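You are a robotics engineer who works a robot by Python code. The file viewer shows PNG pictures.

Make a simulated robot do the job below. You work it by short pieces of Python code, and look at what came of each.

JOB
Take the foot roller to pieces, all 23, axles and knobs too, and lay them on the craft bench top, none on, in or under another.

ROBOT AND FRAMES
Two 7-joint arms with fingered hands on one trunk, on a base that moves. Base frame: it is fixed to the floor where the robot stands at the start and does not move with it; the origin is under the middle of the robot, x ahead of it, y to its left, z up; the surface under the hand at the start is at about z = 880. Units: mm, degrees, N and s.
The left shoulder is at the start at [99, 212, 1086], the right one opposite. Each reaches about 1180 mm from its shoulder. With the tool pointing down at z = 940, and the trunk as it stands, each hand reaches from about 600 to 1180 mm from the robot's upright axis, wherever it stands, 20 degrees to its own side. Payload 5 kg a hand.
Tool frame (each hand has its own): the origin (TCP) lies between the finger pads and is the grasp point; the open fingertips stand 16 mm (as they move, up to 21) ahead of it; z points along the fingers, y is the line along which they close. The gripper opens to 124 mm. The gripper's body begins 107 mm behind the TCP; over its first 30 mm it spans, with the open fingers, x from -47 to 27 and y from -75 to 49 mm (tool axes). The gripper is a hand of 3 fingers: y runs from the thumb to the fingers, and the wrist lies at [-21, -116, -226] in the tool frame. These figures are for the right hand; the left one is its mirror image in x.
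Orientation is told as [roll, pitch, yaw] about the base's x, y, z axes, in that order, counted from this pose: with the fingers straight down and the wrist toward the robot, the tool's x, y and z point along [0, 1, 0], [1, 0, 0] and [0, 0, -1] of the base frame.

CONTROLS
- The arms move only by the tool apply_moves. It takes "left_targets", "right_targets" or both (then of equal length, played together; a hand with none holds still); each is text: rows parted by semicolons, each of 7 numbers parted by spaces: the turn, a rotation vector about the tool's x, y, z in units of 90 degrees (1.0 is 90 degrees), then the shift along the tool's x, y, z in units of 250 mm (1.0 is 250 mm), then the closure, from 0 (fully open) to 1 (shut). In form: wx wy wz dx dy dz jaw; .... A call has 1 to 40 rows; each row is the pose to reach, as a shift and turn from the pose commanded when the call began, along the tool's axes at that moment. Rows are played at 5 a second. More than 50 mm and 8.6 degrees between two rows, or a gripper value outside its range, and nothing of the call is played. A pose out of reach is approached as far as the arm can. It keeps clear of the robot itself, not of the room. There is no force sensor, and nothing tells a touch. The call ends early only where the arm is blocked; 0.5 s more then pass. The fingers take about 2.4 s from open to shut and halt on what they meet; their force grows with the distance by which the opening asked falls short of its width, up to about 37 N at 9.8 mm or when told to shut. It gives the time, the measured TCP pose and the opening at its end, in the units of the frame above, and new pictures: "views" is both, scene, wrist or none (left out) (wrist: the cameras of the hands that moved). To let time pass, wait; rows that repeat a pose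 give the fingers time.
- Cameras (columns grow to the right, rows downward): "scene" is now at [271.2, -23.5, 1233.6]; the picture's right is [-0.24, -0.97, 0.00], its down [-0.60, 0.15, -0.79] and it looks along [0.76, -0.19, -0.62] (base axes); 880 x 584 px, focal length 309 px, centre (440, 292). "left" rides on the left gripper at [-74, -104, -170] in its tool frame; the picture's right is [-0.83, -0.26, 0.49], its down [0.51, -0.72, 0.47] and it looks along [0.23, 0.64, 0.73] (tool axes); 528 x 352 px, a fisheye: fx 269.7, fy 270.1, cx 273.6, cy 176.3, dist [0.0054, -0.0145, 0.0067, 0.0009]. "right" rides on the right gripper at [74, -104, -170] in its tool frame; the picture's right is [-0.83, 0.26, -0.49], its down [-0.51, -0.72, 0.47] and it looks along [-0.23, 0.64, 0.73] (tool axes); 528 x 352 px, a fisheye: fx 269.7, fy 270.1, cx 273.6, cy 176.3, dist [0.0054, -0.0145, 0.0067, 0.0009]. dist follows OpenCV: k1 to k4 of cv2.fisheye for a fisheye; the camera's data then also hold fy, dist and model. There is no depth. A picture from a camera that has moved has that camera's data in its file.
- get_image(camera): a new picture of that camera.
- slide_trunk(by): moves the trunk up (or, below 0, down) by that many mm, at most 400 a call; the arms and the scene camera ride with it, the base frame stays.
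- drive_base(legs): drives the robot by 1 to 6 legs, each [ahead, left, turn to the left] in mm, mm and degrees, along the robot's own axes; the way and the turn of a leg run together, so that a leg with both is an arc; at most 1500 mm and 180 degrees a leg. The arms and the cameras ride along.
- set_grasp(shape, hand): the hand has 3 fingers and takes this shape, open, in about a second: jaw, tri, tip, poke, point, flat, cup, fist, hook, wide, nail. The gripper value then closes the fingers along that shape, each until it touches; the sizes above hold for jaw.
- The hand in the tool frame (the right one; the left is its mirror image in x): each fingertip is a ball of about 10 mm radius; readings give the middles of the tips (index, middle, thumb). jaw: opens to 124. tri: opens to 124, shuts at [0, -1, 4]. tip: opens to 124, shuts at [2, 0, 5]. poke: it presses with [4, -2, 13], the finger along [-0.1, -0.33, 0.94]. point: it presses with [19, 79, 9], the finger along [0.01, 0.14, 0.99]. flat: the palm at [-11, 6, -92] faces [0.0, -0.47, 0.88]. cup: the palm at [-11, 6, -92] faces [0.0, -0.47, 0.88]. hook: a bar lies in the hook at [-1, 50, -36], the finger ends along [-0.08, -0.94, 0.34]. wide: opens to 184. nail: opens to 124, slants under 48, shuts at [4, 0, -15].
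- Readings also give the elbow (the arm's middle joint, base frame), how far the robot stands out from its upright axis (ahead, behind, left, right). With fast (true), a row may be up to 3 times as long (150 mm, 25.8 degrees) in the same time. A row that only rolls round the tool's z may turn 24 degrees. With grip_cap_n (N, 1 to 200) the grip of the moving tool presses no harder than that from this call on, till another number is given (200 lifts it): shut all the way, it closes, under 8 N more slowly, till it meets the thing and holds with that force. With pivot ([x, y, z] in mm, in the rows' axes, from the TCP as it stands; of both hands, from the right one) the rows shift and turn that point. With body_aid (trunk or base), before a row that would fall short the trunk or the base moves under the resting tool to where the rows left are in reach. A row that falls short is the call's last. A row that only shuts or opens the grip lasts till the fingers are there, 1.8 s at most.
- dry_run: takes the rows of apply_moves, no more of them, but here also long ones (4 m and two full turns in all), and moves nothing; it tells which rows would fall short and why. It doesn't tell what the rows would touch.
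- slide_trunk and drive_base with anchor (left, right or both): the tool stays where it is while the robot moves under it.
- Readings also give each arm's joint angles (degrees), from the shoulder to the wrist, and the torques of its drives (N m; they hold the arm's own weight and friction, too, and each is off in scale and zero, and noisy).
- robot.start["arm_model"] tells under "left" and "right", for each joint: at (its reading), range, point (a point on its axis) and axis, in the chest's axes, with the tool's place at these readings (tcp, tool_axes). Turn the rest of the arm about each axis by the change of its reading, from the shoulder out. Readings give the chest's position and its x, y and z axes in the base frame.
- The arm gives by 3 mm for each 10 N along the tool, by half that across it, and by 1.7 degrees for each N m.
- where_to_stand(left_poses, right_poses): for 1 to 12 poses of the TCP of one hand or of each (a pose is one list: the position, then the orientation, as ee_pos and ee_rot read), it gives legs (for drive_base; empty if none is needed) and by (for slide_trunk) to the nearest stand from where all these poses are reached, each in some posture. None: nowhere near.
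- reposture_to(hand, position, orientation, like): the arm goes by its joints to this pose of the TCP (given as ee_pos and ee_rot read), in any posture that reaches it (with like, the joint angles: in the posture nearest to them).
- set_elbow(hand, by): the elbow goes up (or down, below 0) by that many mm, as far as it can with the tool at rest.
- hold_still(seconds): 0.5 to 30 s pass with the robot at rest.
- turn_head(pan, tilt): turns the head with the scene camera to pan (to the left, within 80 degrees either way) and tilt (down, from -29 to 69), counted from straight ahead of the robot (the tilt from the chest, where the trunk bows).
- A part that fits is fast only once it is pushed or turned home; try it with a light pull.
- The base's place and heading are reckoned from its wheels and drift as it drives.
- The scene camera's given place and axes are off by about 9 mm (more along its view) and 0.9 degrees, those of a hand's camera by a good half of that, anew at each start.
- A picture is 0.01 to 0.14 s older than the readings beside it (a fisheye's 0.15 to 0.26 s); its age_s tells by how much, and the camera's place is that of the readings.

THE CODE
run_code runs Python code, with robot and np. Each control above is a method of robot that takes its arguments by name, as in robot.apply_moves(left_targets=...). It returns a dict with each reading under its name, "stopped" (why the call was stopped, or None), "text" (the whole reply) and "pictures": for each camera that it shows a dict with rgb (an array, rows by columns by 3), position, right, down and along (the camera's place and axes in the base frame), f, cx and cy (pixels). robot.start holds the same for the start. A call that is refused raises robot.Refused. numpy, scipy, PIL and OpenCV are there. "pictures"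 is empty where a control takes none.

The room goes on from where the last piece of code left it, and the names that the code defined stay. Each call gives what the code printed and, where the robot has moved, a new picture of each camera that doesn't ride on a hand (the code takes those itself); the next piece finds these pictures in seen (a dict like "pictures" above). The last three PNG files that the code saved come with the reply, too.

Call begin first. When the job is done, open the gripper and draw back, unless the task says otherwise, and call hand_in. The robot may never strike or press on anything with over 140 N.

Request:
begin()

```text
The code runs in /workdir/runs/start0.
time: 0.0
left_ee_pos: [790.3, -9.3, 1144.2]
left_ee_rot: [0.0, 0.0, -0.1]
left_finger_gap: 123.6
left_shape: jaw
left_fingertips: [[-8.5, 70.8, 3.6], [16.3, 70.9, 4.5], [0.1, -71.9, 2.6]]
left_joint angles: [122.1, 17.0, -47.5, 95.4, 49.3, -115.2, 53.7]
left_joint torques: [44.88, 1.06, 18.66, 4.62, -0.74, 1.61, 0.24]
left_elbow: [566.4, 325.9, 1077.3]
right_ee_pos: [537.7, -569.9, 1195.8]
right_ee_rot: [-0.1, 0.0, -0.1]
right_finger_gap: 123.5
right_shape: jaw
right_fingertips: [[9.2, 70.7, 3.6], [-15.9, 70.1, 5.1], [-1.0, -71.9, 2.3]]
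right_joint angles: [44.1, 89.6, 38.5, 107.9, 92.6, -99.1, 17.9]
right_joint torques: [11.26, 24.06, 10.66, -2.96, -0.4, 1.1, -0.08]
right_elbow: [122.9, -690.2, 1110.5]
trunk travel left (down, up): [-275.0, 288.0]
robot x, y, heading: [-0.5, -3.2, 0.1]
stands out: [887.0, 297.0, 416.0, 763.0]
chest position: [83.8, 0.5, 1098.8]
chest axes: [[0.8074, 0.0, -0.59], [0.0, 1.0, 0.0], [0.59, 0.0, 0.8074]]
head pan, tilt: [-14.1, 38.0]
at 0 s; pictures: scene
```

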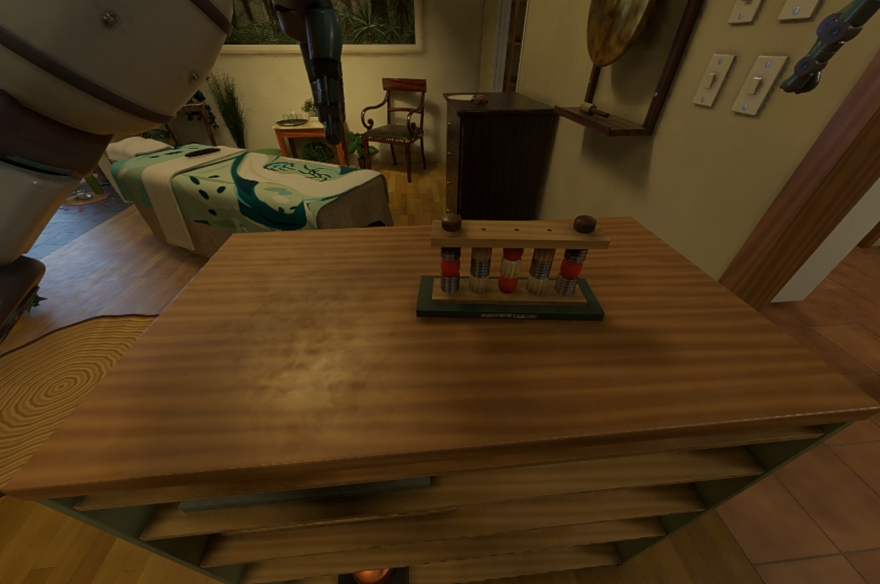

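```python
import numpy as np, cv2
from PIL import Image
print({k:(v if k not in('pictures','text') else '...') for k,v in robot.start.items()})
p=robot.start['pictures']['scene']
print({k:v for k,v in p.items() if k!='rgb'})
im=Image.fromarray(p['rgb']).crop((400,195,630,335)).resize((1380,840),Image.LANCZOS); im.save('a.png')
r=robot.get_image(camera='left'); Image.fromarray(r['pictures']['left']['rgb']).save('l.png')
r=robot.get_image(camera='right'); Image.fromarray(r['pictures']['right']['rgb']).save('r.png')
print({k:v for k,v in r['pictures']['right'].items() if k!='rgb'})
print(r['text'])
```

```text
{'stopped': None, 'text': '...', 'time': 0.0, 'left_ee_pos': [790.3, -9.3, 1144.2], 'left_ee_rot': [0.0, 0.0, -0.1], 'left_finger_gap': 123.6, 'left_shape': 'jaw', 'left_fingertips': [[-8.5, 70.8, 3.6], [16.3, 70.9, 4.5], [0.1, -71.9, 2.6]], 'left_joint angles': [122.1, 17.0, -47.5, 95.4, 49.3, -115.2, 53.7], 'left_joint torques': [44.88, 1.06, 18.66, 4.62, -0.74, 1.61, 0.24], 'left_elbow': [566.4, 325.9, 1077.3], 'right_ee_pos': [537.7, -569.9, 1195.8], 'right_ee_rot': [-0.1, 0.0, -0.1], 'right_finger_gap': 123.5, 'right_shape': 'jaw', 'right_fingertips': [[9.2, 70.7, 3.6], [-15.9, 70.1, 5.1], [-1.0, -71.9, 2.3]], 'right_joint angles': [44.1, 89.6, 38.5, 107.9, 92.6, -99.1, 17.9], 'right_joint torques': [11.26, 24.06, 10.66, -2.96, -0.4, 1.1, -0.08], 'right_elbow': [122.9, -690.2, 1110.5], 'trunk travel left (down, up)': [-275.0, 288.0], 'robot x, y, heading': [-0.5, -3.2, 0.1], 'stands out': [887.0, 297.0, 416.0, 763.0], 'chest position': [83.8, 0.5, 1098.8], 'chest axes': [[0.8074, 0.0, -0.59], [0.0, 1.0, 0.0], [0.59, 0.0, 0.8074]], 'head pan, tilt': [-14.1, 38.0], 'pictures': '...', 'arm_model': {'left': {'at': [122.13, 17.03, -47.52, 95.41, 49.31, -115.17, 53.72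], 'range': [[-66.0, 170.0], [-23.0, 147.0], [-147.0, 147.0], [2.0, 144.0], [-164.0, 164.0], [-115.0, 115.0], [-172.0, 172.0]], 'point': [[20.0, 127.9, 0.0], [20.0, 211.7, 0.0], [136.2, 253.8, 73.0], [401.0, 326.5, 267.9], [393.8, 231.5, 378.3], [318.2, 12.4, 569.2], [370.8, 12.4, 553.2]], 'axis': [[0.0, -1.0, 0.0], [-0.5318, 0.0, 0.8468], [-0.8097, -0.2929, -0.5085], [0.5598, -0.6457, -0.5194], [0.2518, 0.7297, -0.6357], [-0.2336, -0.5916, -0.7716], [-0.9571, 0.0, 0.2898]], 'slides': [False, False, False, False, False, False, False], 'tcp': [544.7, -9.0, 455.4], 'tool_axes': [[0.0, 1.0, 0.0001], [0.8074, 0.0, 0.59], [0.59, 0.0001, -0.8074]]}, 'right': {'at': [44.11, 89.57, 38.46, 107.93, 92.57, -99.07, 17.9], 'range': [[-66.0, 170.0], [-23.0, 147.0], [-147.0, 147.0], [2.0, 144.0], [-164.0, 164.0], [-115.0, 115.0], [-172.0, 172.0]], 'point': [[20.0, -128.0, 0.0], [20.0, -211.7, 0.0], [20.7, -355.3, -0.8], [27.1, -690.3, 33.0], [45.9, -681.6, 177.4], [82.4, -590.5, 461.2], [135.0, -590.5, 445.2]], 'axis': [[0.0, -1.0, 0.0], [-0.718, 0.0, -0.696], [0.0052, -1.0, -0.0054], [-0.9916, -0.0058, 0.1294], [0.1215, 0.3035, 0.9451], [0.0892, -0.9516, 0.2941], [0.9571, 0.0001, -0.2898]], 'slides': [False, False, False, False, False, False, False], 'tcp': [308.9, -569.1, 347.4], 'tool_axes': [[-0.0001, 1.0, 0.0001], [0.8075, 0.0001, 0.5899], [0.5899, 0.0001, -0.8075]]}}}
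{'position': array([ 271.2,  -23.5, 1233.6]), 'right': array([-0.2439, -0.9698,  0.    ]), 'down': array([-0.5977,  0.1503, -0.7875]), 'along': array([ 0.7637, -0.1921, -0.6163]), 'f': 308.6, 'cx': 440.0, 'cy': 292.0, 'age_s': 0.133}
{'position': array([ 432.2, -495. , 1365.1]), 'right': array([ 0.2616, -0.8306,  0.4917]), 'down': array([-0.7214, -0.5067, -0.4721]), 'along': array([ 0.6413, -0.2312, -0.7316]), 'f': 269.7, 'cx': 273.6, 'cy': 176.3, 'fy': 270.1, 'dist': array([ 0.0054, -0.0145,  0.0067,  0.0009]), 'model': 'fisheye', 'age_s': 0.184}
taken
at 0 s; pictures: a.png, l.png, r.png
```

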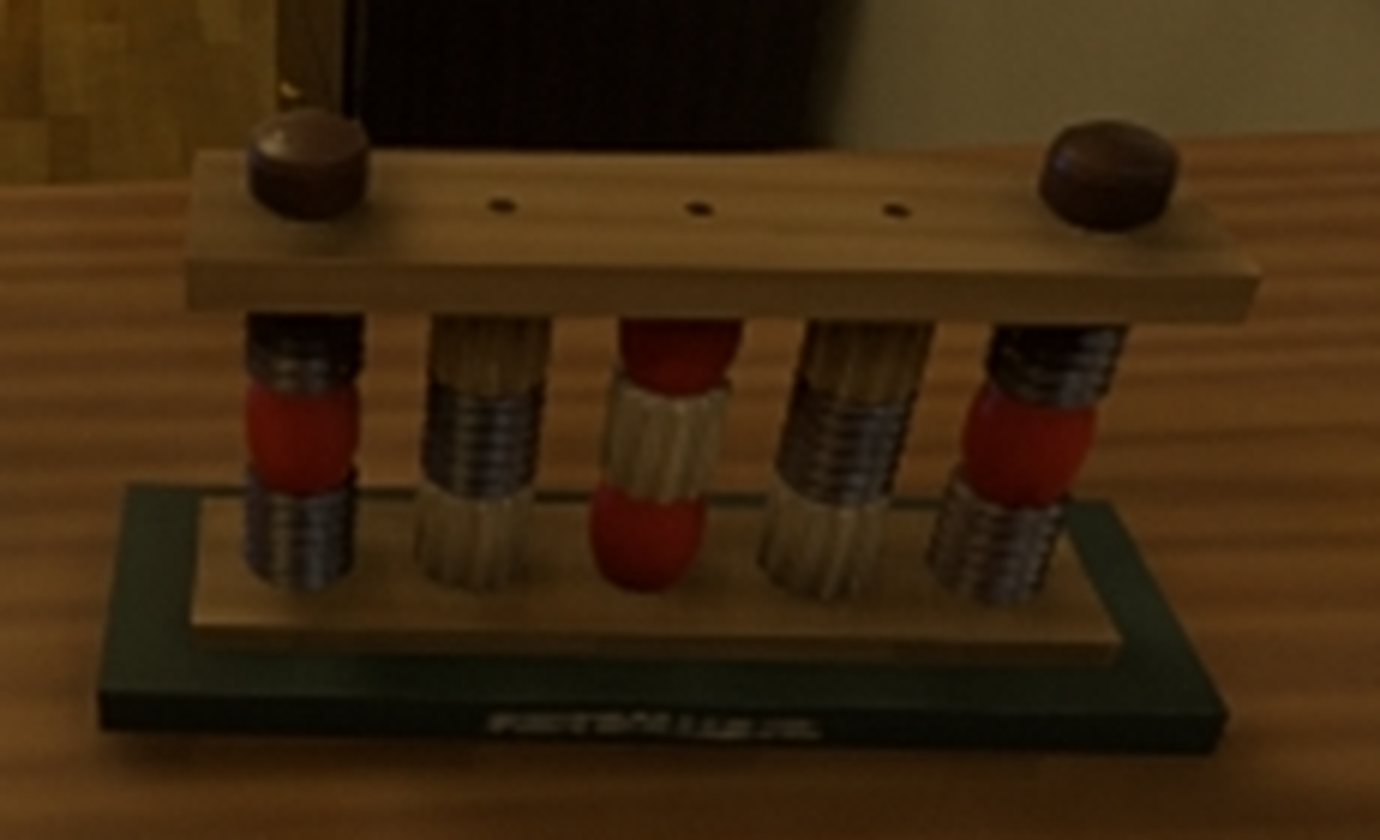

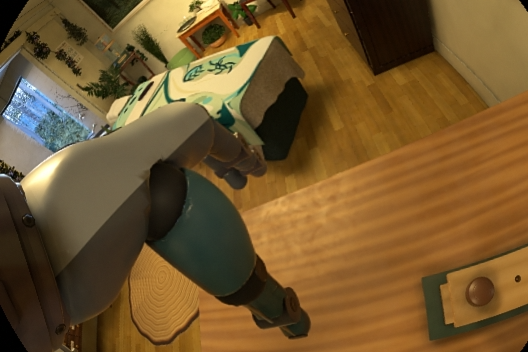

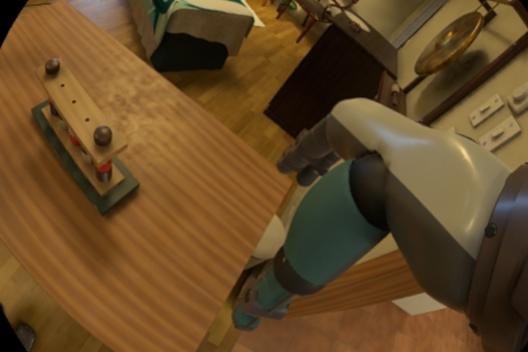

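```python
from scipy.spatial.transform import Rotation as Rot
np.set_printoptions(precision=1,suppress=True,linewidth=160)
R0=np.array([[0,1,0],[1,0,0],[0,0,-1.]]).T
def rpy2R(r): return Rot.from_euler('xyz',r,degrees=True).as_matrix()@R0
def R2rpy(R): return Rot.from_matrix(R@R0.T).as_euler('xyz',degrees=True)
def ray(p,u,v):
    if p.get('model')=='fisheye':
        K=np.array([[p['f'],0,p['cx']],[0,p['fy'],p['cy']],[0,0,1.]])
        x,y=cv2.fisheye.undistortPoints(np.array([[[u,v]]],float),K,np.array(p['dist']))[0,0]
    else: x,y=(u-p['cx'])/p['f'],(v-p['cy'])/p['f']
    d=x*np.array(p['right'])+y*np.array(p['down'])+np.array(p['along'])
    return np.array(p['position'],float),d/np.linalg.norm(d)
def onz(p,u,v,z):
    o,d=ray(p,u,v); return o+d*(z-o[2])/d[2]
def proj(p,X):
    X=np.atleast_2d(np.array(X,float))-p['position']
    c=np.stack([X@p['right'],X@p['down'],X@p['along']],1)
    if p.get('model')=='fisheye':
        r=np.hypot(c[:,0],c[:,1]); th=np.arctan2(r,c[:,2]); k=p['dist']
        td=th*(1+k[0]*th**2+k[1]*th**4+k[2]*th**6+k[3]*th**8); s=td/np.maximum(r,1e-9)
        return np.stack([p['f']*s*c[:,0]+p['cx'],p['fy']*s*c[:,1]+p['cy']],1)
    return np.stack([p['f']*c[:,0]/c[:,2]+p['cx'],p['f']*c[:,1]/c[:,2]+p['cy']],1)
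def tri(obs):
    A=np.zeros((3,3));b=np.zeros(3);rs=[ray(*o) for o in obs]
    for o,d in rs:
        M=np.eye(3)-np.outer(d,d);A+=M;b+=M@o
    X=np.linalg.solve(A,b)
    return X,np.array([np.linalg.norm(np.cross(X-o,d)) for o,d in rs])
S0=robot.start['pictures']['scene']
L0=robot.get_image(camera='left')['pictures']['left'];Rr0=robot.get_image(camera='right')['pictures']['right']
def c(u,v): return (400+u/6-0.5,195+v/6-0.5)
for n,uv in dict(FL=(100,730),FR=(1220,755)).items(): print(n,onz(S0,*c(*uv),880))
for uv in [(0,492),(233,234),(633,217),(878,408)]: print('table',onz(S0,*uv,880))
print('knobL',tri([(S0,*c(308,160)),(L0,480,292),(Rr0,52,67)]))
print('knobR',tri([(S0,*c(1110,170)),(Rr0,102,135)]))
print('h2',tri([(S0,*c(502,205)),(L0,518,279),(Rr0,61,88)]))
print('FR',tri([(S0,*c(1225,712)),(Rr0,101,209)]))
Image.fromarray(Rr0['rgb']).crop((10,45,170,225)).resize((960,1080),Image.LANCZOS).save('r.png')
```

```text
FL [654.9 -78.5 880. ]
FR [ 569.1 -377.8  880. ]
table [498.5 380.7 880. ]
table [1056.2  301.3  880. ]
table [ 900.7 -718.5  880. ]
table [ 345.9 -609.6  880. ]
knobL (array([ 680.4, -147.5, 1027.1]), array([7.1, 4.3, 7.1]))
knobR (array([ 625.5, -334.7, 1031.1]), array([3.6, 3.6]))
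h2 (array([ 664.9, -194. , 1015.6]), array([7.7, 3.3, 7.4]))
FR (array([ 567.3, -368.8,  901. ]), array([1.5, 1.5]))
at 0 s; pictures: r.png
```

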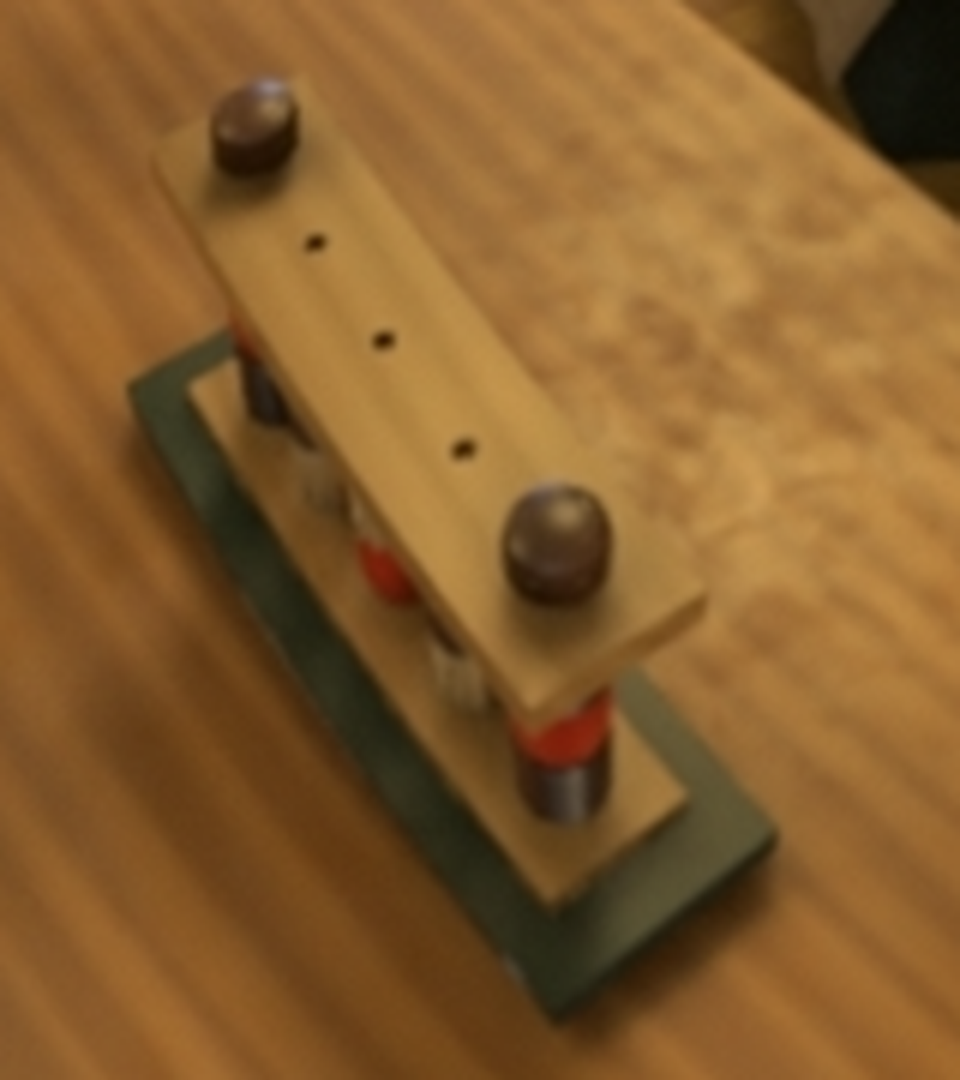

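```python
st=dict(robot.start)
cmd={h:[np.array(st[h+'_ee_pos'],float),rpy2R(st[h+'_ee_rot']),0.0] for h in('left','right')}
def upd(r):
    global st
    for k,v in r.items():
        if k not in('pictures',): st[k]=v
def meas(h): return np.array(st[h+'_ee_pos'],float),rpy2R(st[h+'_ee_rot'])
def sync(h):
    cmd[h][0],cmd[h][1]=meas(h)
def rowtxt(h,poses):
    p0,Rc,_=cmd[h];out=[]
    for p,R,g in poses:
        w=Rot.from_matrix(Rc.T@R).as_rotvec(degrees=True)/90; d=Rc.T@(np.array(p)-p0)/250
        out.append(' '.join('%.6f'%x for x in [*w,*d,g]))
    return '; '.join(out)
def interp(a,b,step=40,astep=7.5):
    dv=Rot.from_matrix(a[1].T@b[1]).as_rotvec()
    n=max(1,int(np.ceil(max(np.linalg.norm(b[0]-a[0])/step,np.degrees(np.linalg.norm(dv))/astep)-1e-6)))
    return [(a[0]+(b[0]-a[0])*i/n,a[1]@Rot.from_rotvec(dv*i/n).as_matrix(),a[2]+(b[2]-a[2])*i/n) for i in range(1,n+1)]
def mk(a,p=None,R=None,g=None):
    if R is not None and np.shape(R)==(3,): R=rpy2R(R)
    return [a[0] if p is None else np.array(p,float),a[1] if R is None else R,a[2] if g is None else g]
def play(h,poses,**kw):
    ok=True
    for i in range(0,len(poses),40):
        ch=poses[i:i+40]
        r=robot.apply_moves(**{h+'_targets':rowtxt(h,ch)},**kw);upd(r)
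        cmd[h]=list(ch[-1])
        e=np.linalg.norm(meas(h)[0]-cmd[h][0])
        if r['stopped'] or 'short' in r['text']:
            print('!!STOP',r['stopped'],'|',r['text'][:600]); sync(h); return False
    return ok
def go(h,p=None,R=None,g=None,step=40,astep=7.5,**kw):
    return play(h,interp(cmd[h],mk(cmd[h],p,R,g),step,astep),**kw)
def dry(h,lst):
    a=cmd[h];ps=[]
    for p,R in lst:
        a=mk(a,p,R);ps.append(a)
    return robot.dry_run(**{h+'_targets':rowtxt(h,ps)})['text']
def show(h):
    print(h,'t',st['time'],'pos',st[h+'_ee_pos'],'rot',st[h+'_ee_rot'],'gap',st[h+'_finger_gap'],'err',meas(h)[0]-cmd[h][0],'q',st[h+'_joint angles'],'elb',st[h+'_elbow'])
print(dry('right',[([625,-335,1150],[0,0,-16]),([625,-335,1030],None),([625,-335,920],None),([680,-147,920],None),([750,100,900],None)]))
print(dry('left',[([680,-147,1150],[0,0,-16]),([680,-147,1030],None),([680,-147,920],None),([625,-335,920],None),([750,100,900],None)]))
```

```text
right hand would fall short: row 5 (row 5: joint 2 at its end (1 is at the shoulder); short by 127.0 mm and 0.0 degrees; another posture of the arm reaches the last pose; with body_aid the robot looks for a place from which the rows are in reach)
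right fingertips at the last pose, as now bent (base frame): [[819.0, 91.0, 898.0], [812.0, 67.0, 897.0], [679.0, 121.0, 900.0]]
every row is in reach
left fingertips at the last pose, as now bent (base frame): [[817.0, 72.0, 896.0], [823.0, 96.0, 895.0], [682.0, 120.0, 898.0]]
at 0 s; pictures: scene
```

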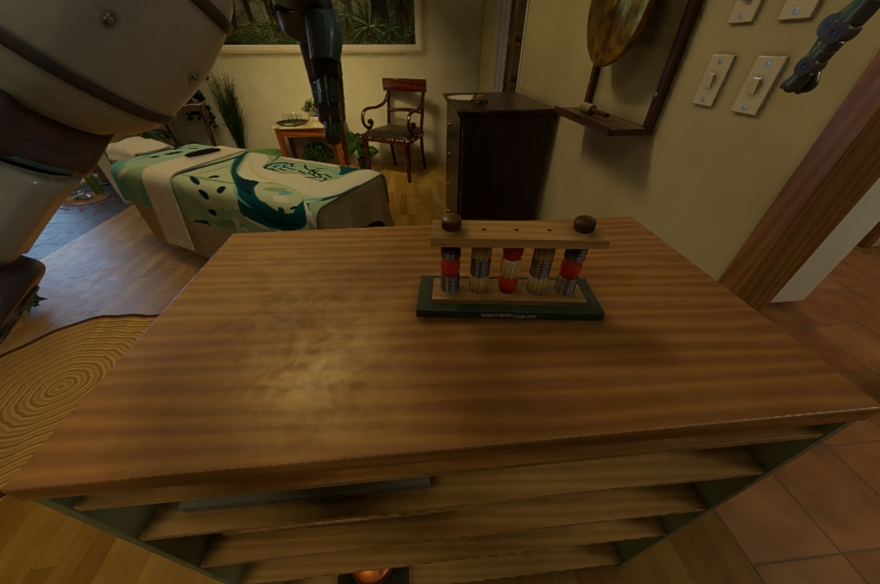

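```python
shots=[]
def snap(h,name=None,scale=2,crop=None):
    r=robot.get_image(camera=h); p=r['pictures'][h]
    p['cam']=h
    if h!='scene': p['tool']=meas(h); p['tips']=st[h+'_fingertips']
    shots.append(p)
    if name: sv(p,name,scale,crop)
    return p
def enh(rgb,gam=0.7): return (255*(rgb/255.)**gam).astype(np.uint8)
def sv(p,name,scale=2,crop=None,gam=0.75):
    im=Image.fromarray(enh(p['rgb'],gam))
    if crop: im=im.crop(crop)
    im.resize((int(im.width*scale),int(im.height*scale)),Image.BICUBIC).save(name)
go('left',[730,-130,1130],[0,0,-16]);show('left')
a1=snap('left','a.png')
go('left',[690,-220,1110],[0,0,-16]);show('left')
a2=snap('left','b.png')
```

```text
left t 1.3 pos [730.5, -131.0, 1130.8] rot [0.5, -0.1, -15.7] gap 123.6 err [ 0.5 -1.   0.8] q [133.7, 15.6, -64.2, 97.6, 66.2, -100.4, 59.0] elb [566.1, 308.0, 1152.3]
left t 2.5 pos [690.2, -219.8, 1107.4] rot [0.1, 0.0, -16.1] gap 123.6 err [ 0.2  0.2 -2.6] q [139.9, 8.8, -72.6, 96.4, 69.8, -95.7, 68.5] elb [564.5, 251.8, 1192.2]
at 3 s; pictures: scene, a.png, b.png
```

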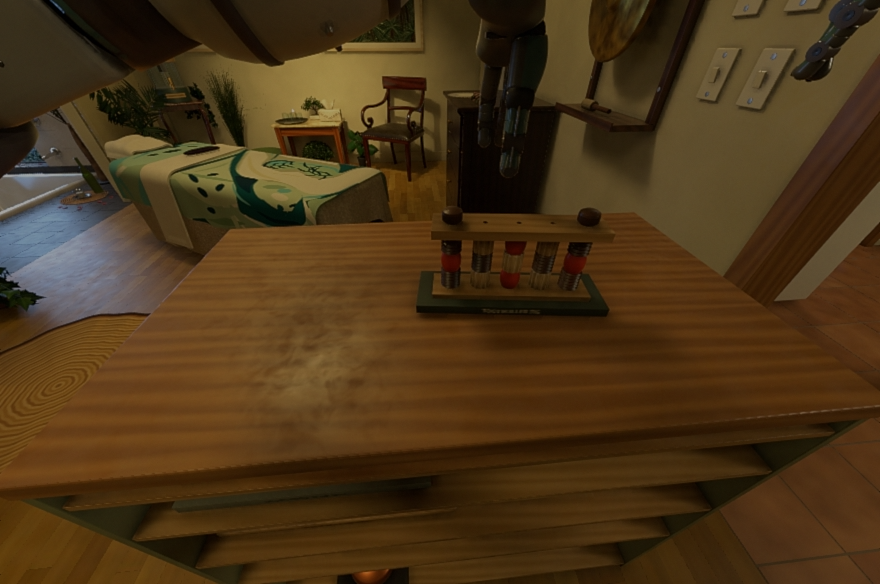

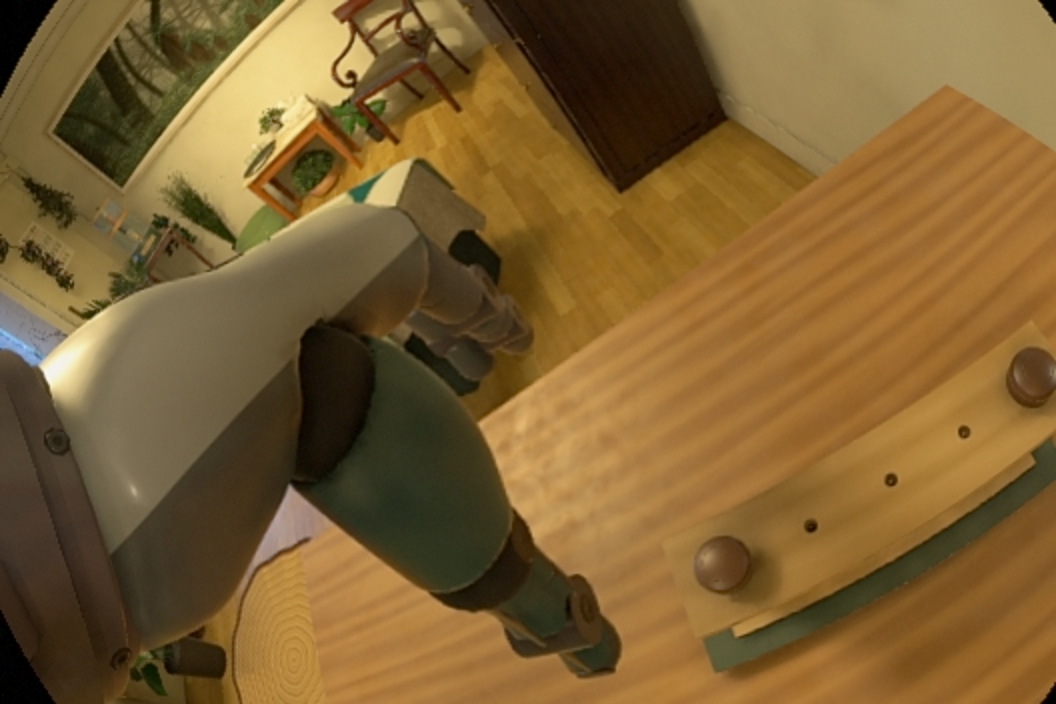

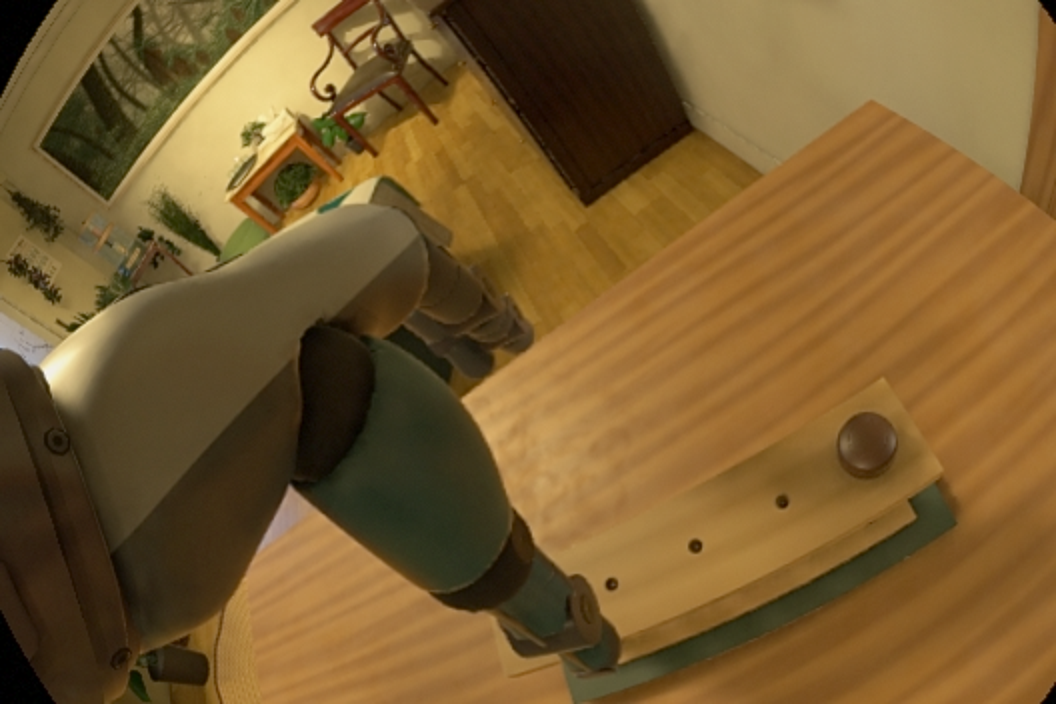

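```python
def still(t=0.5):
    r=robot.hold_still(seconds=t);upd(r);return r
calL=[]
for p,r in [([690,-220,1110],[0,0,-16]),([640,-200,1110],[0,0,-16]),([620,-150,1110],[0,0,-45]),([600,-170,1110],[0,-20,-16]),([660,-170,1120],[0,0,-70]),([690,-160,1110],[15,0,-30]),([650,-200,1120],[0,-10,10])]:
    t=dry('left',[(p,r)])
    if 'every row' not in t: print(t);continue
    if not go('left',p,r): break
    still();show('left');calL.append(snap('left'))
def sheet(ps,name,cols=3,scale=1):
    ims=[enh(p['rgb'],0.75) for p in ps]
    while len(ims)%cols: ims.append(np.zeros_like(ims[0]))
    im=Image.fromarray(np.vstack([np.hstack(ims[i:i+cols]) for i in range(0,len(ims),cols)]))
    im.resize((int(im.width*scale),int(im.height*scale)),Image.BICUBIC).save(name)
sheet(calL,'a.png')
print(st['robot x, y, heading'],st['chest position'])
```

```text
left t 3.4 pos [689.9, -220.3, 1109.1] rot [0.2, -0.1, -16.1] gap 123.6 err [-0.1 -0.3 -0.9] q [139.8, 8.9, -72.6, 96.5, 69.8, -95.7, 68.5] elb [564.5, 251.8, 1192.2]
left t 4.8 pos [639.5, -200.2, 1108.5] rot [0.0, 0.0, -16.0] gap 123.6 err [-0.5 -0.2 -1.5] q [142.0, 12.1, -73.8, 104.7, 73.4, -96.2, 74.5] elb [557.5, 278.2, 1212.0]
left t 7.2 pos [622.1, -150.1, 1108.9] rot [0.0, 0.0, -45.0] gap 123.6 err [ 2.1 -0.1 -1.1] q [136.4, 21.8, -67.7, 110.3, 81.6, -84.8, 45.0] elb [546.5, 355.6, 1170.5]
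left t 9.8 pos [601.0, -170.8, 1110.3] rot [0.1, -20.1, -16.0] gap 123.6 err [ 1.  -0.8  0.3] q [141.1, 17.3, -74.8, 124.3, 55.1, -98.0, 85.9] elb [550.1, 319.8, 1207.9]
left t 13.1 pos [661.6, -170.0, 1120.5] rot [0.2, 0.0, -69.9] gap 123.6 err [1.6 0.  0.5] q [133.5, 19.0, -66.2, 98.0, 93.2, -78.5, 11.9] elb [555.9, 335.5, 1155.8]
left t 15.3 pos [691.8, -159.8, 1109.8] rot [14.8, -0.2, -29.8] gap 123.6 err [ 1.8  0.2 -0.2] q [145.6, 14.5, -79.4, 101.4, 72.6, -91.8, 51.7] elb [546.3, 295.3, 1239.1]
left t 17.5 pos [652.1, -200.7, 1119.5] rot [-0.1, -10.1, 10.1] gap 123.6 err [ 2.1 -0.7 -0.5] q [151.4, 6.8, -83.6, 103.7, 70.2, -105.8, 101.3] elb [530.4, 232.3, 1281.7]
[-0.5, -3.2, 0.1] [84.1, -1.2, 1089.8]
at 18 s; pictures: scene, a.png
```

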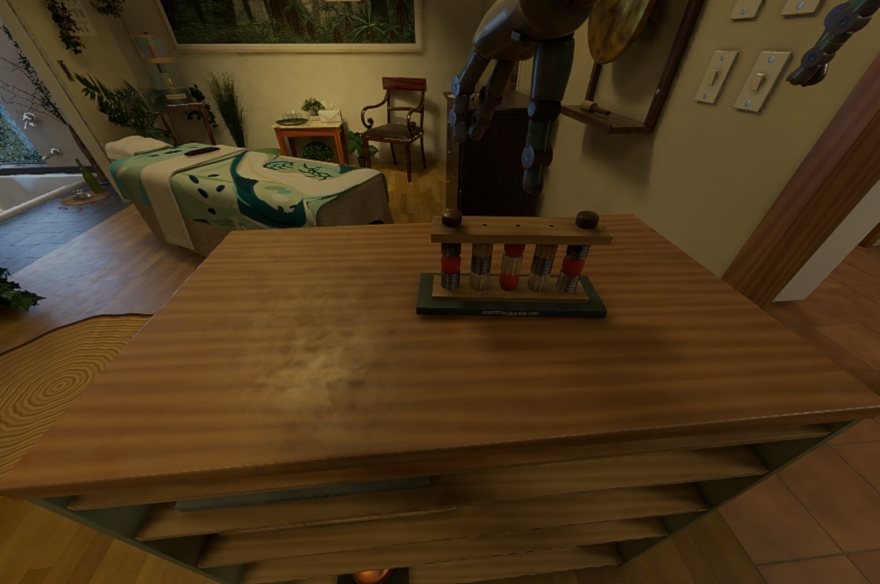

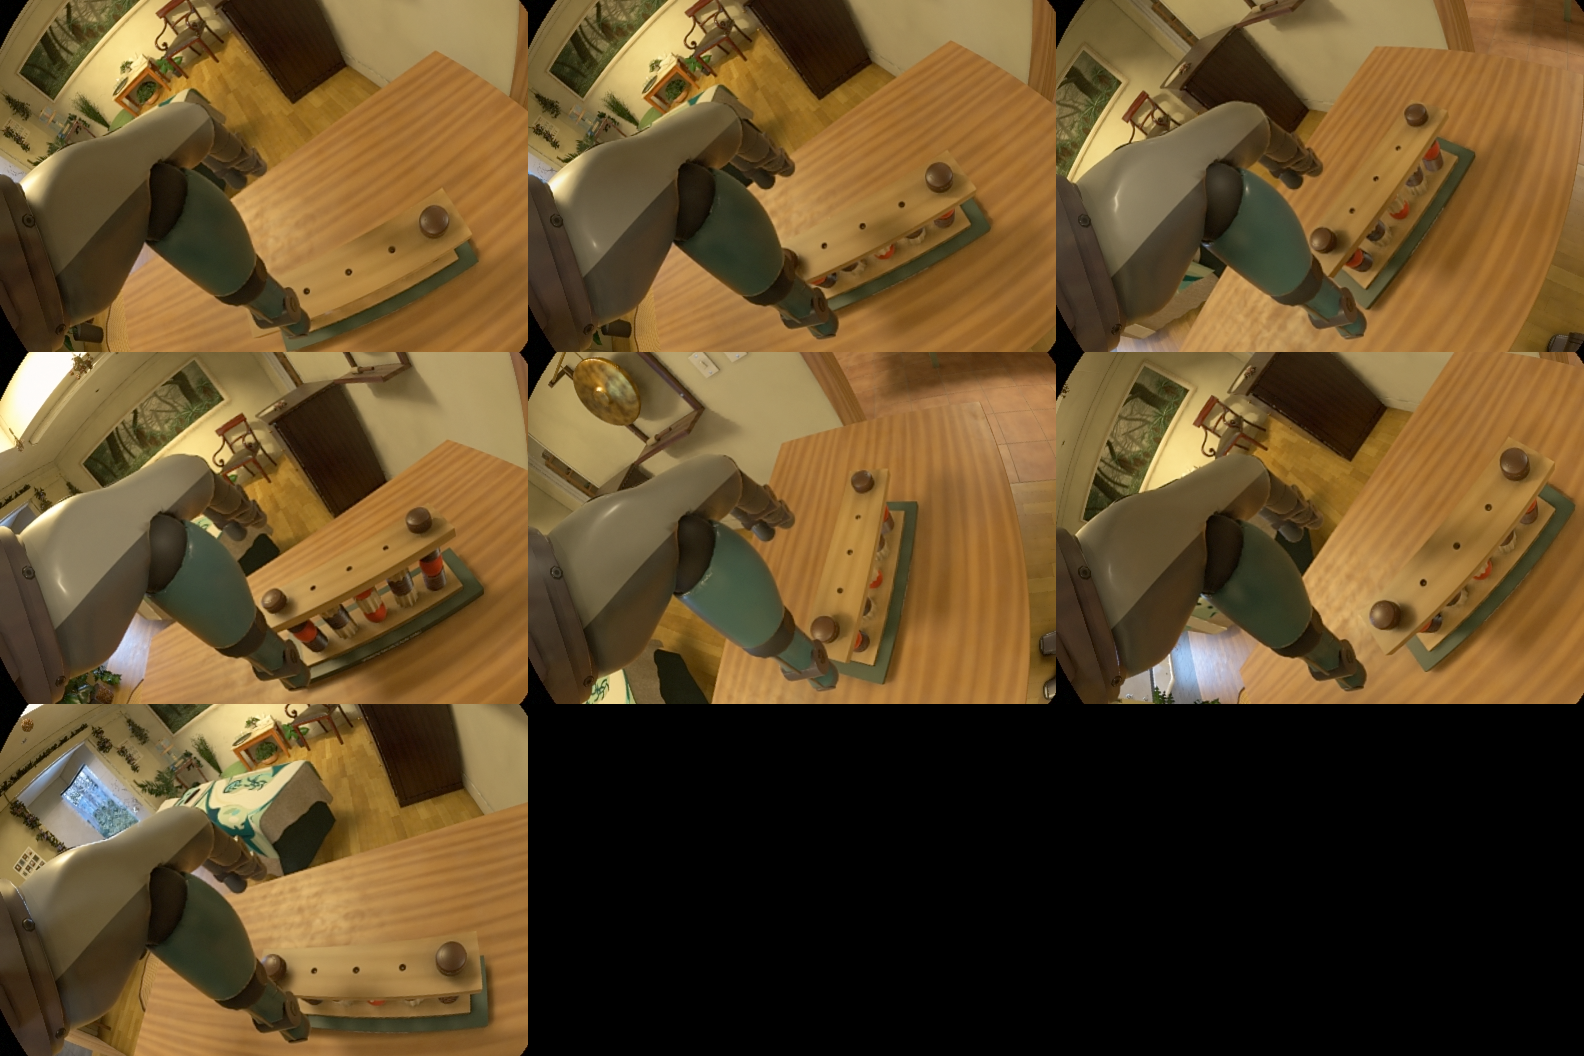

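```python
print(dry('left',[([780,250,1130],[0,0,0])]))
go('left',[780,250,1130],[0,0,0]);show('left')
sync('right')
calR=[]
for p,r in [([600,-380,1150],[0,0,-10]),([660,-260,1110],[0,0,-16]),([610,-250,1110],[0,0,-16]),([610,-300,1110],[0,0,15]),([580,-270,1110],[0,-20,-16]),([640,-300,1120],[0,0,40]),([660,-300,1110],[-15,0,0]),([640,-250,1120],[0,-10,-35])]:
    t=dry('right',[(p,r)])
    if 'every row' not in t: print(t);continue
    if not go('right',p,r): break
    still();show('right');calR.append(snap('right'))
sheet(calR,'a.png')
```

```text
every row is in reach
left fingertips at the last pose, as now bent (base frame): [[852.0, 241.0, 1126.0], [853.0, 266.0, 1125.0], [709.0, 250.0, 1128.0]]
left t 20.5 pos [780.2, 248.8, 1130.6] rot [0.0, 0.2, 0.0] gap 123.6 err [ 0.2 -1.2  0.6] q [145.4, 53.5, -79.2, 102.4, 78.6, -88.5, 48.0] elb [397.1, 575.8, 1181.2]
right t 23.0 pos [599.4, -378.2, 1152.0] rot [0.2, 0.2, -9.7] gap 123.9 err [-0.6  1.8  2. ] q [31.1, 111.4, 36.1, 121.2, 95.5, -79.1, 52.3] elb [148.4, -651.2, 1263.8]
right t 24.8 pos [660.2, -256.7, 1110.1] rot [0.0, 0.0, -15.8] gap 123.9 err [0.2 3.3 0.1] q [18.1, 130.4, 39.1, 121.5, 94.0, -68.3, 74.4] elb [233.6, -561.4, 1376.8]
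right t 26.1 pos [609.7, -248.3, 1111.3] rot [0.0, 0.0, -15.8] gap 123.9 err [-0.3  1.7  1.3] q [22.3, 128.1, 39.7, 127.7, 94.9, -71.2, 77.5] elb [207.8, -575.7, 1370.1]
right t 28.1 pos [609.4, -300.3, 1110.9] rot [0.0, -0.1, 14.9] gap 123.9 err [-0.6 -0.3  0.9] q [22.3, 112.5, 40.3, 123.8, 101.4, -65.2, 34.9] elb [178.7, -647.9, 1267.5]
right t 30.1 pos [579.7, -269.3, 1109.9] rot [0.0, -19.9, -16.0] gap 123.9 err [-0.3  0.7 -0.1] q [28.1, 119.1, 39.1, 142.9, 71.6, -76.6, 90.0] elb [169.4, -621.6, 1318.0]
right t 32.7 pos [639.6, -297.4, 1120.9] rot [0.0, -0.4, 40.2] gap 123.9 err [-0.4  2.6  0.9] q [15.1, 114.0, 44.0, 113.3, 119.7, -61.1, -1.5] elb [206.7, -638.5, 1265.9]
right t 34.9 pos [660.9, -299.8, 1111.4] rot [-14.9, -0.1, 0.3] gap 123.9 err [0.9 0.2 1.4] q [21.1, 130.9, 34.8, 121.1, 91.6, -66.9, 52.0] elb [218.4, -560.6, 1382.3]
right t 37.0 pos [640.5, -249.3, 1120.8] rot [0.0, -9.8, -35.0] gap 123.9 err [0.5 0.7 0.8] q [18.9, 136.5, 41.7, 127.4, 86.5, -80.6, 101.5] elb [238.8, -524.0, 1414.3]
at 37 s; pictures: scene, a.png
```

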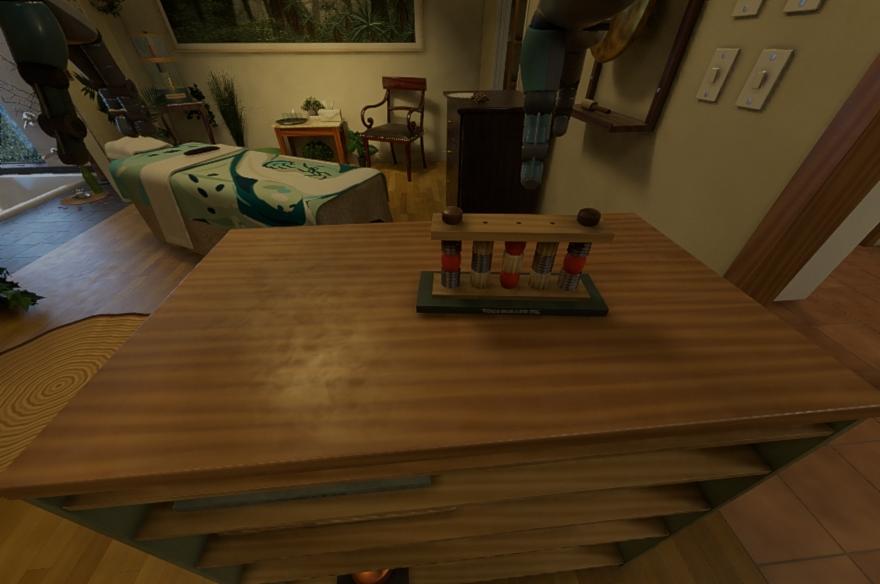

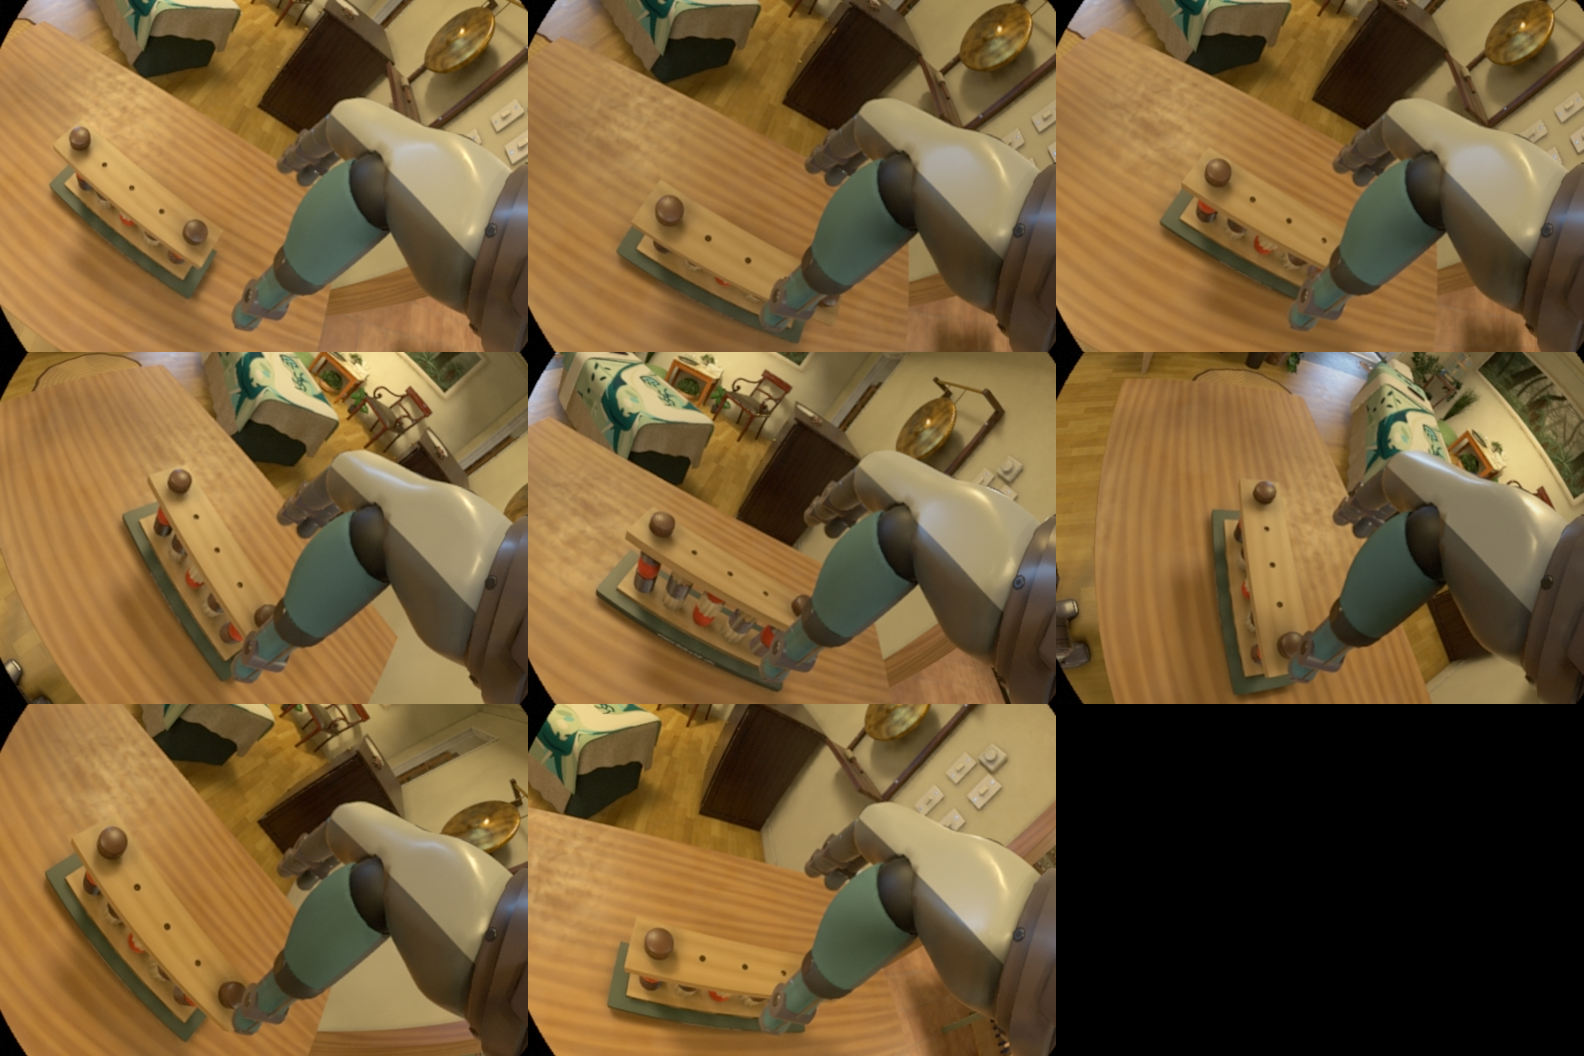

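```python
from scipy.optimize import least_squares
def darkc(p,u,v,r=6):
    g=p['rgb'].astype(float)[...,:2].sum(2)
    for it in range(3):
        ui,vi=int(round(u)),int(round(v)); w=g[vi-r:vi+r+1,ui-r:ui+r+1]
        bg=np.percentile(w,70); m=np.clip((bg-w)/(bg-w.min())-0.25,0,0.35)
        yy,xx=np.mgrid[vi-r:vi+r+1,ui-r:ui+r+1]; u,v=(m*xx).sum()/m.sum(),(m*yy).sum()/m.sum()
    return u,v
HL=[[(306,291),(348,272),(391,250)],[(824,245),(862,226),(901,204)],[(1351,211),(1375,178),(1398,148)],[(313,588),(349,568),(385,548)],[(840,590),(850,552),(858,517)],[(1423,582),(1456,546),(1488,507)],[(314,970),(356,970),(402,967)]]
HR=[[(104,164),(132,187),(161,211)],[(708,238),(748,260),None],[(1252,199),(1288,220),(1324,240)],[(196,516),(217,550),(240,584)],[(695,552),(730,573),(765,593)],[(1267,528),(1272,564),(1279,604)],[(137,887),(167,926),(198,963)],[(702,958),(745,966),None]]
obs=[]
for cal,H in((calL,HL),(calR,HR)):
    for p,hs in zip(cal,H):
        for j,h in enumerate(hs):
            if h: obs.append((p,j,darkc(p,h[0]%528,h[1]%352)))
# nominal mounting
for cal in (calL,calR):
    for p in cal[:3]:
        t,R=p['tool']; print(R.T@(p['position']-t), (R.T@p['along'])*100)
def corr(p,x):
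    q=dict(p);C=np.stack([p['right'],p['down'],p['along']],1)
    C2=C@Rot.from_rotvec(np.radians(x[3:6])).as_matrix()
    q['position']=p['position']+C@x[:3];q['right'],q['down'],q['along']=C2.T
    return q
# SIFT tracks
def tracks(cal,h):
    stack=np.stack([p['rgb'].astype(float) for p in cal]); 
    mask=np.ones((352,528),np.uint8)*255
    poly=np.array([(0,160),(200,90),(280,160),(320,345),(0,352)]) 
    if h=='right': poly=np.array([(528,150),(340,85),(265,160),(222,345),(528,352)])
    cv2.fillPoly(mask,[poly],0)
    s=cv2.SIFT_create(contrastThreshold=0.02);F=[]
    for p in cal:
        g=cv2.cvtColor(enh(p['rgb']),cv2.COLOR_RGB2GRAY); F.append(s.detectAndCompute(g,mask))
    out=[]
    for i in range(len(cal)):
        for j in range(i):
            ms=cv2.BFMatcher().knnMatch(F[i][1],F[j][1],k=2)
            for a,b in ms:
                if a.distance<0.65*b.distance:
                    out.append((i,j,F[i][0][a.queryIdx].pt,F[j][0][a.trainIdx].pt))
    return out
TL=tracks(calL,'left');TR=tracks(calR,'right');print(len(TL),len(TR))
def camray(p,uv):
    o,d=ray(p,*uv);C=np.stack([p['right'],p['down'],p['along']],1);return C.T@d
def prep(cal,T):
    return (np.array([t[0] for t in T]),np.array([t[1] for t in T]),np.array([camray(cal[t[0]],t[2]) for t in T]),np.array([camray(cal[t[1]],t[3]) for t in T]))
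PL=prep(calL,TL);PR=prep(calR,TR)
def epi(cal,P,x):
    qs=[corr(p,x) for p in cal];O=np.array([q['position'] for q in qs]);C=np.array([np.stack([q['right'],q['down'],q['along']],1) for q in qs])
    i,j,a,b=P;a=np.einsum('nij,nj->ni',C[i],a);b=np.einsum('nij,nj->ni',C[j],b);t=O[i]-O[j];t/=np.linalg.norm(t,axis=1)[:,None]
    n=np.cross(t,a);return 270*(n*b).sum(1)/np.maximum(np.linalg.norm(n,axis=1),0.2)
def res(x,wt=0.3):
    X=x[12:].reshape(3,3);r=[]
    for p,j,uv in obs:
        r+=list(proj(corr(p,x[:6] if p['cam']=='left' else x[6:12]),X[j])[0]-uv)
    return np.concatenate([r,wt*epi(calL,PL,x[:6]),wt*epi(calR,PR,x[6:12]),x[[0,1,2,6,7,8]]/8,x[[3,4,5,9,10,11]]/1])
x0=np.r_[np.zeros(12),665,-194,1015,652,-241,1015,638,-288,1015]
s=least_squares(res,x0,loss='soft_l1',f_scale=0.5)
np.set_printoptions(precision=2)
print(s.x[:12],s.x[12:].reshape(3,3));print(res(s.x)[:len(obs)*2]);print(np.median(abs(epi(calL,PL,s.x[:6]))),np.median(abs(epi(calL,PL,np.zeros(6)))),np.median(abs(epi(calR,PR,s.x[6:12]))),np.median(abs(epi(calR,PR,np.zeros(6)))))
```

```text
[ -70.8 -103.7 -170.3] [23.  64.1 73.3]
[ -71.4 -103.7 -171.2] [22.8 64.2 73.2]
[ -72.4 -103.8 -172.6] [23.4 64.  73.2]
[  74.3 -103.6 -170.8] [-23.2  64.2  73.1]
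[  72.6 -104.6 -169.8] [-23.   64.2  73.2]
[  73.  -105.2 -169. ] [-23.   64.2  73.1]
1217 1440
[ 2.39 -1.45 -3.74 -0.14  0.3  -0.5   4.02  3.21 -8.13  0.47 -0.46 -0.49] [[ 662.42 -196.08 1015.95]
 [ 648.63 -242.36 1016.36]
 [ 634.57 -288.56 1017.58]]
[ 0.43 -0.54  0.36 -0.66  0.25 -0.44 -0.67 -0.06 -1.19 -0.24 -1.11 -0.26  0.54  0.54  0.45  0.77  0.38  0.48  0.16  0.46  0.13  0.44  0.18 -0.05 -0.19 -1.01
 -0.26 -0.72 -0.12 -0.51  0.97  0.32  0.93  0.19  0.71 -0.02 -0.93 -0.09 -1.27 -0.26 -1.53 -0.16  0.81  0.64  0.53  0.64  0.24  0.79 -0.1   0.84 -0.08  1.13
 -0.4  -0.19 -0.41  0.07 -0.49  0.41  0.37  0.5   0.18  0.5   0.04  0.56 -0.07 -0.38  0.02 -0.22  0.42 -0.11  1.11 -0.46  0.88 -0.88  0.52 -1.35 -1.17 -1.12
 -1.47 -1.   -1.45 -0.6   0.96 -0.55  1.01 -0.3 ]
0.5087266335027083 0.7404610866867737 0.4527513877609511 0.5359161775455591
at 37 s; pictures: none, as the robot has not moved
```

```python
cl=[([690,-220,1110],[0,0,-16]),([640,-200,1110],[0,0,-16]),([620,-150,1110],[0,0,-45]),([600,-170,1110],[0,-20,-16]),([660,-170,1120],[0,0,-70]),([690,-160,1110],[15,0,-30]),([650,-200,1120],[0,-10,10])]
cr=[([600,-380,1150],[0,0,-10]),([660,-260,1110],[0,0,-16]),([610,-250,1110],[0,0,-16]),([610,-300,1110],[0,0,15]),([580,-270,1110],[0,-20,-16]),([640,-300,1120],[0,0,40]),([660,-300,1110],[-15,0,0]),([640,-250,1120],[0,-10,-35])]
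for cal,cc in((calL,cl),(calR,cr)):
    for p,(a,b) in zip(cal,cc): p['cmd']=(np.array(a,float),rpy2R(b)); p['given']=(p['position'].copy(),np.stack([p['right'],p['down'],p['along']],1))
MOUNT={}
for h,cal in(('left',calL),('right',calR)):
    t=np.array([p['tool'][1].T@(p['given'][0]-p['tool'][0]) for p in cal]);t2=np.array([p['cmd'][1].T@(p['given'][0]-p['cmd'][0]) for p in cal])
    Rm=Rot.from_matrix([p['tool'][1].T@p['given'][1] for p in cal]).mean().as_matrix()
    MOUNT[h]=(t.mean(0),Rm);print(t.mean(0),t.std(0),t2.mean(0),t2.std(0))
def setpose(p,mode):
    if mode=='given': o,C=p['given']
    else:
        t,R=p[mode];o=t+R@MOUNT[p['cam']][0];C=R@MOUNT[p['cam']][1]
    p['position']=o;p['right'],p['down'],p['along']=C.T
for mode in('tool','cmd','given'):
    for p in calL+calR:setpose(p,mode)
    s=least_squares(res,x0,loss='soft_l1',f_scale=0.5)
    print(mode,s.x[:12],s.x[12:],np.std(res(s.x)[:len(obs)*2]),np.median(abs(epi(calL,PL,s.x[:6]))),np.median(abs(epi(calR,PR,s.x[6:12]))))
```

```text
[ -71.91 -103.59 -171.04] [0.67 0.75 0.88] [ -71.84 -102.84 -170.25] [0.93 1.27 1.03]
[  73.53 -104.88 -169.89] [0.96 0.89 0.7 ] [  74.4  -105.25 -170.83] [1.12 0.6  1.23]
tool [ 2.19 -3.57 -0.9  -0.43  0.35 -0.36  3.71  1.71 -6.17  0.23 -0.37 -0.29] [ 663.88 -196.51 1015.76  650.22 -242.75 1015.69  636.13 -289.07 1016.64] 0.530731292510113 0.44031029160274027 0.4787501192746904
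cmd [ 5.86 -0.84  2.03 -0.64  0.39 -0.46 -2.46  4.   -5.57 -0.03  0.03 -0.51] [ 662.35 -196.34 1008.47  648.64 -243.05 1008.37  634.56 -289.73 1009.04] 1.099785085675565 0.5658256151618473 0.5608379520661099
given [ 2.39 -1.45 -3.74 -0.14  0.3  -0.5   4.02  3.21 -8.13  0.47 -0.46 -0.49] [ 662.42 -196.08 1015.95  648.63 -242.36 1016.36  634.57 -288.56 1017.58] 0.6666768213142077 0.5087266335027083 0.4527513877609511
at 37 s; pictures: none, as the robot has not moved
```

```python
for p in calL+calR:setpose(p,'tool')
s=least_squares(res,x0,loss='soft_l1',f_scale=0.5)
XC={'left':s.x[:6].copy(),'right':s.x[6:12].copy()};HO=s.x[12:].reshape(3,3).copy()
cL=[corr(p,XC['left']) for p in calL];cR=[corr(p,XC['right']) for p in calR]
def snap(h,name=None,scale=2,crop=None):
    r=robot.get_image(camera=h); p=r['pictures'][h]
    p['cam']=h
    if h!='scene':
        p['tool']=meas(h); p['tips']=st[h+'_fingertips']; setpose(p,'tool'); p=corr(p,XC[h])
    elif 'scene' in XC: p=corr(p,XC[h])
    shots.append(p)
    if name: sv(p,name,scale,crop)
    return p
U=HO[2]-HO[0];U[2]=0;PITCH=np.linalg.norm(U)/2;U/=np.linalg.norm(U);V=np.array([-U[1],U[0],0]);CEN=HO.mean(0);CEN[2]=0
YAW=np.degrees(np.arctan2(V[1],V[0]));print(U,V,PITCH,CEN,YAW)
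Z=np.array([0,0,1.])
def W(u,v,z): return CEN+u*U+v*V+z*Z
def Wi(X): return np.array([(X-CEN)@U,(X-CEN)@V,X[2]])
go('right',[560,-400,1150],[0,0,-10])
tg=([600,-130,1020],[0,-50,-35])
print(dry('left',[([640,20,1100],[0,-30,-30]),([590,-60,1010],[0,-45,-45])]))
```

```text
[-0.29 -0.96  0.  ] [ 0.96 -0.29  0.  ] 48.31515183599248 [ 650.07 -242.78    0.  ] -16.68456269817524
left hand would fall short: row 2 (row 2: joint 4 at its end (1 is at the shoulder); short by 39.0 mm and 6.0 degrees; the last pose is in reach with the trunk moved by 50.0 mm; with body_aid the robot looks for a place from which the rows are in reach)
left fingertips at the last pose, as now bent (base frame): [[622.0, -104.0, 1058.0], [641.0, -87.0, 1058.0], [556.0, -25.0, 958.0]]
at 38 s; pictures: scene
```

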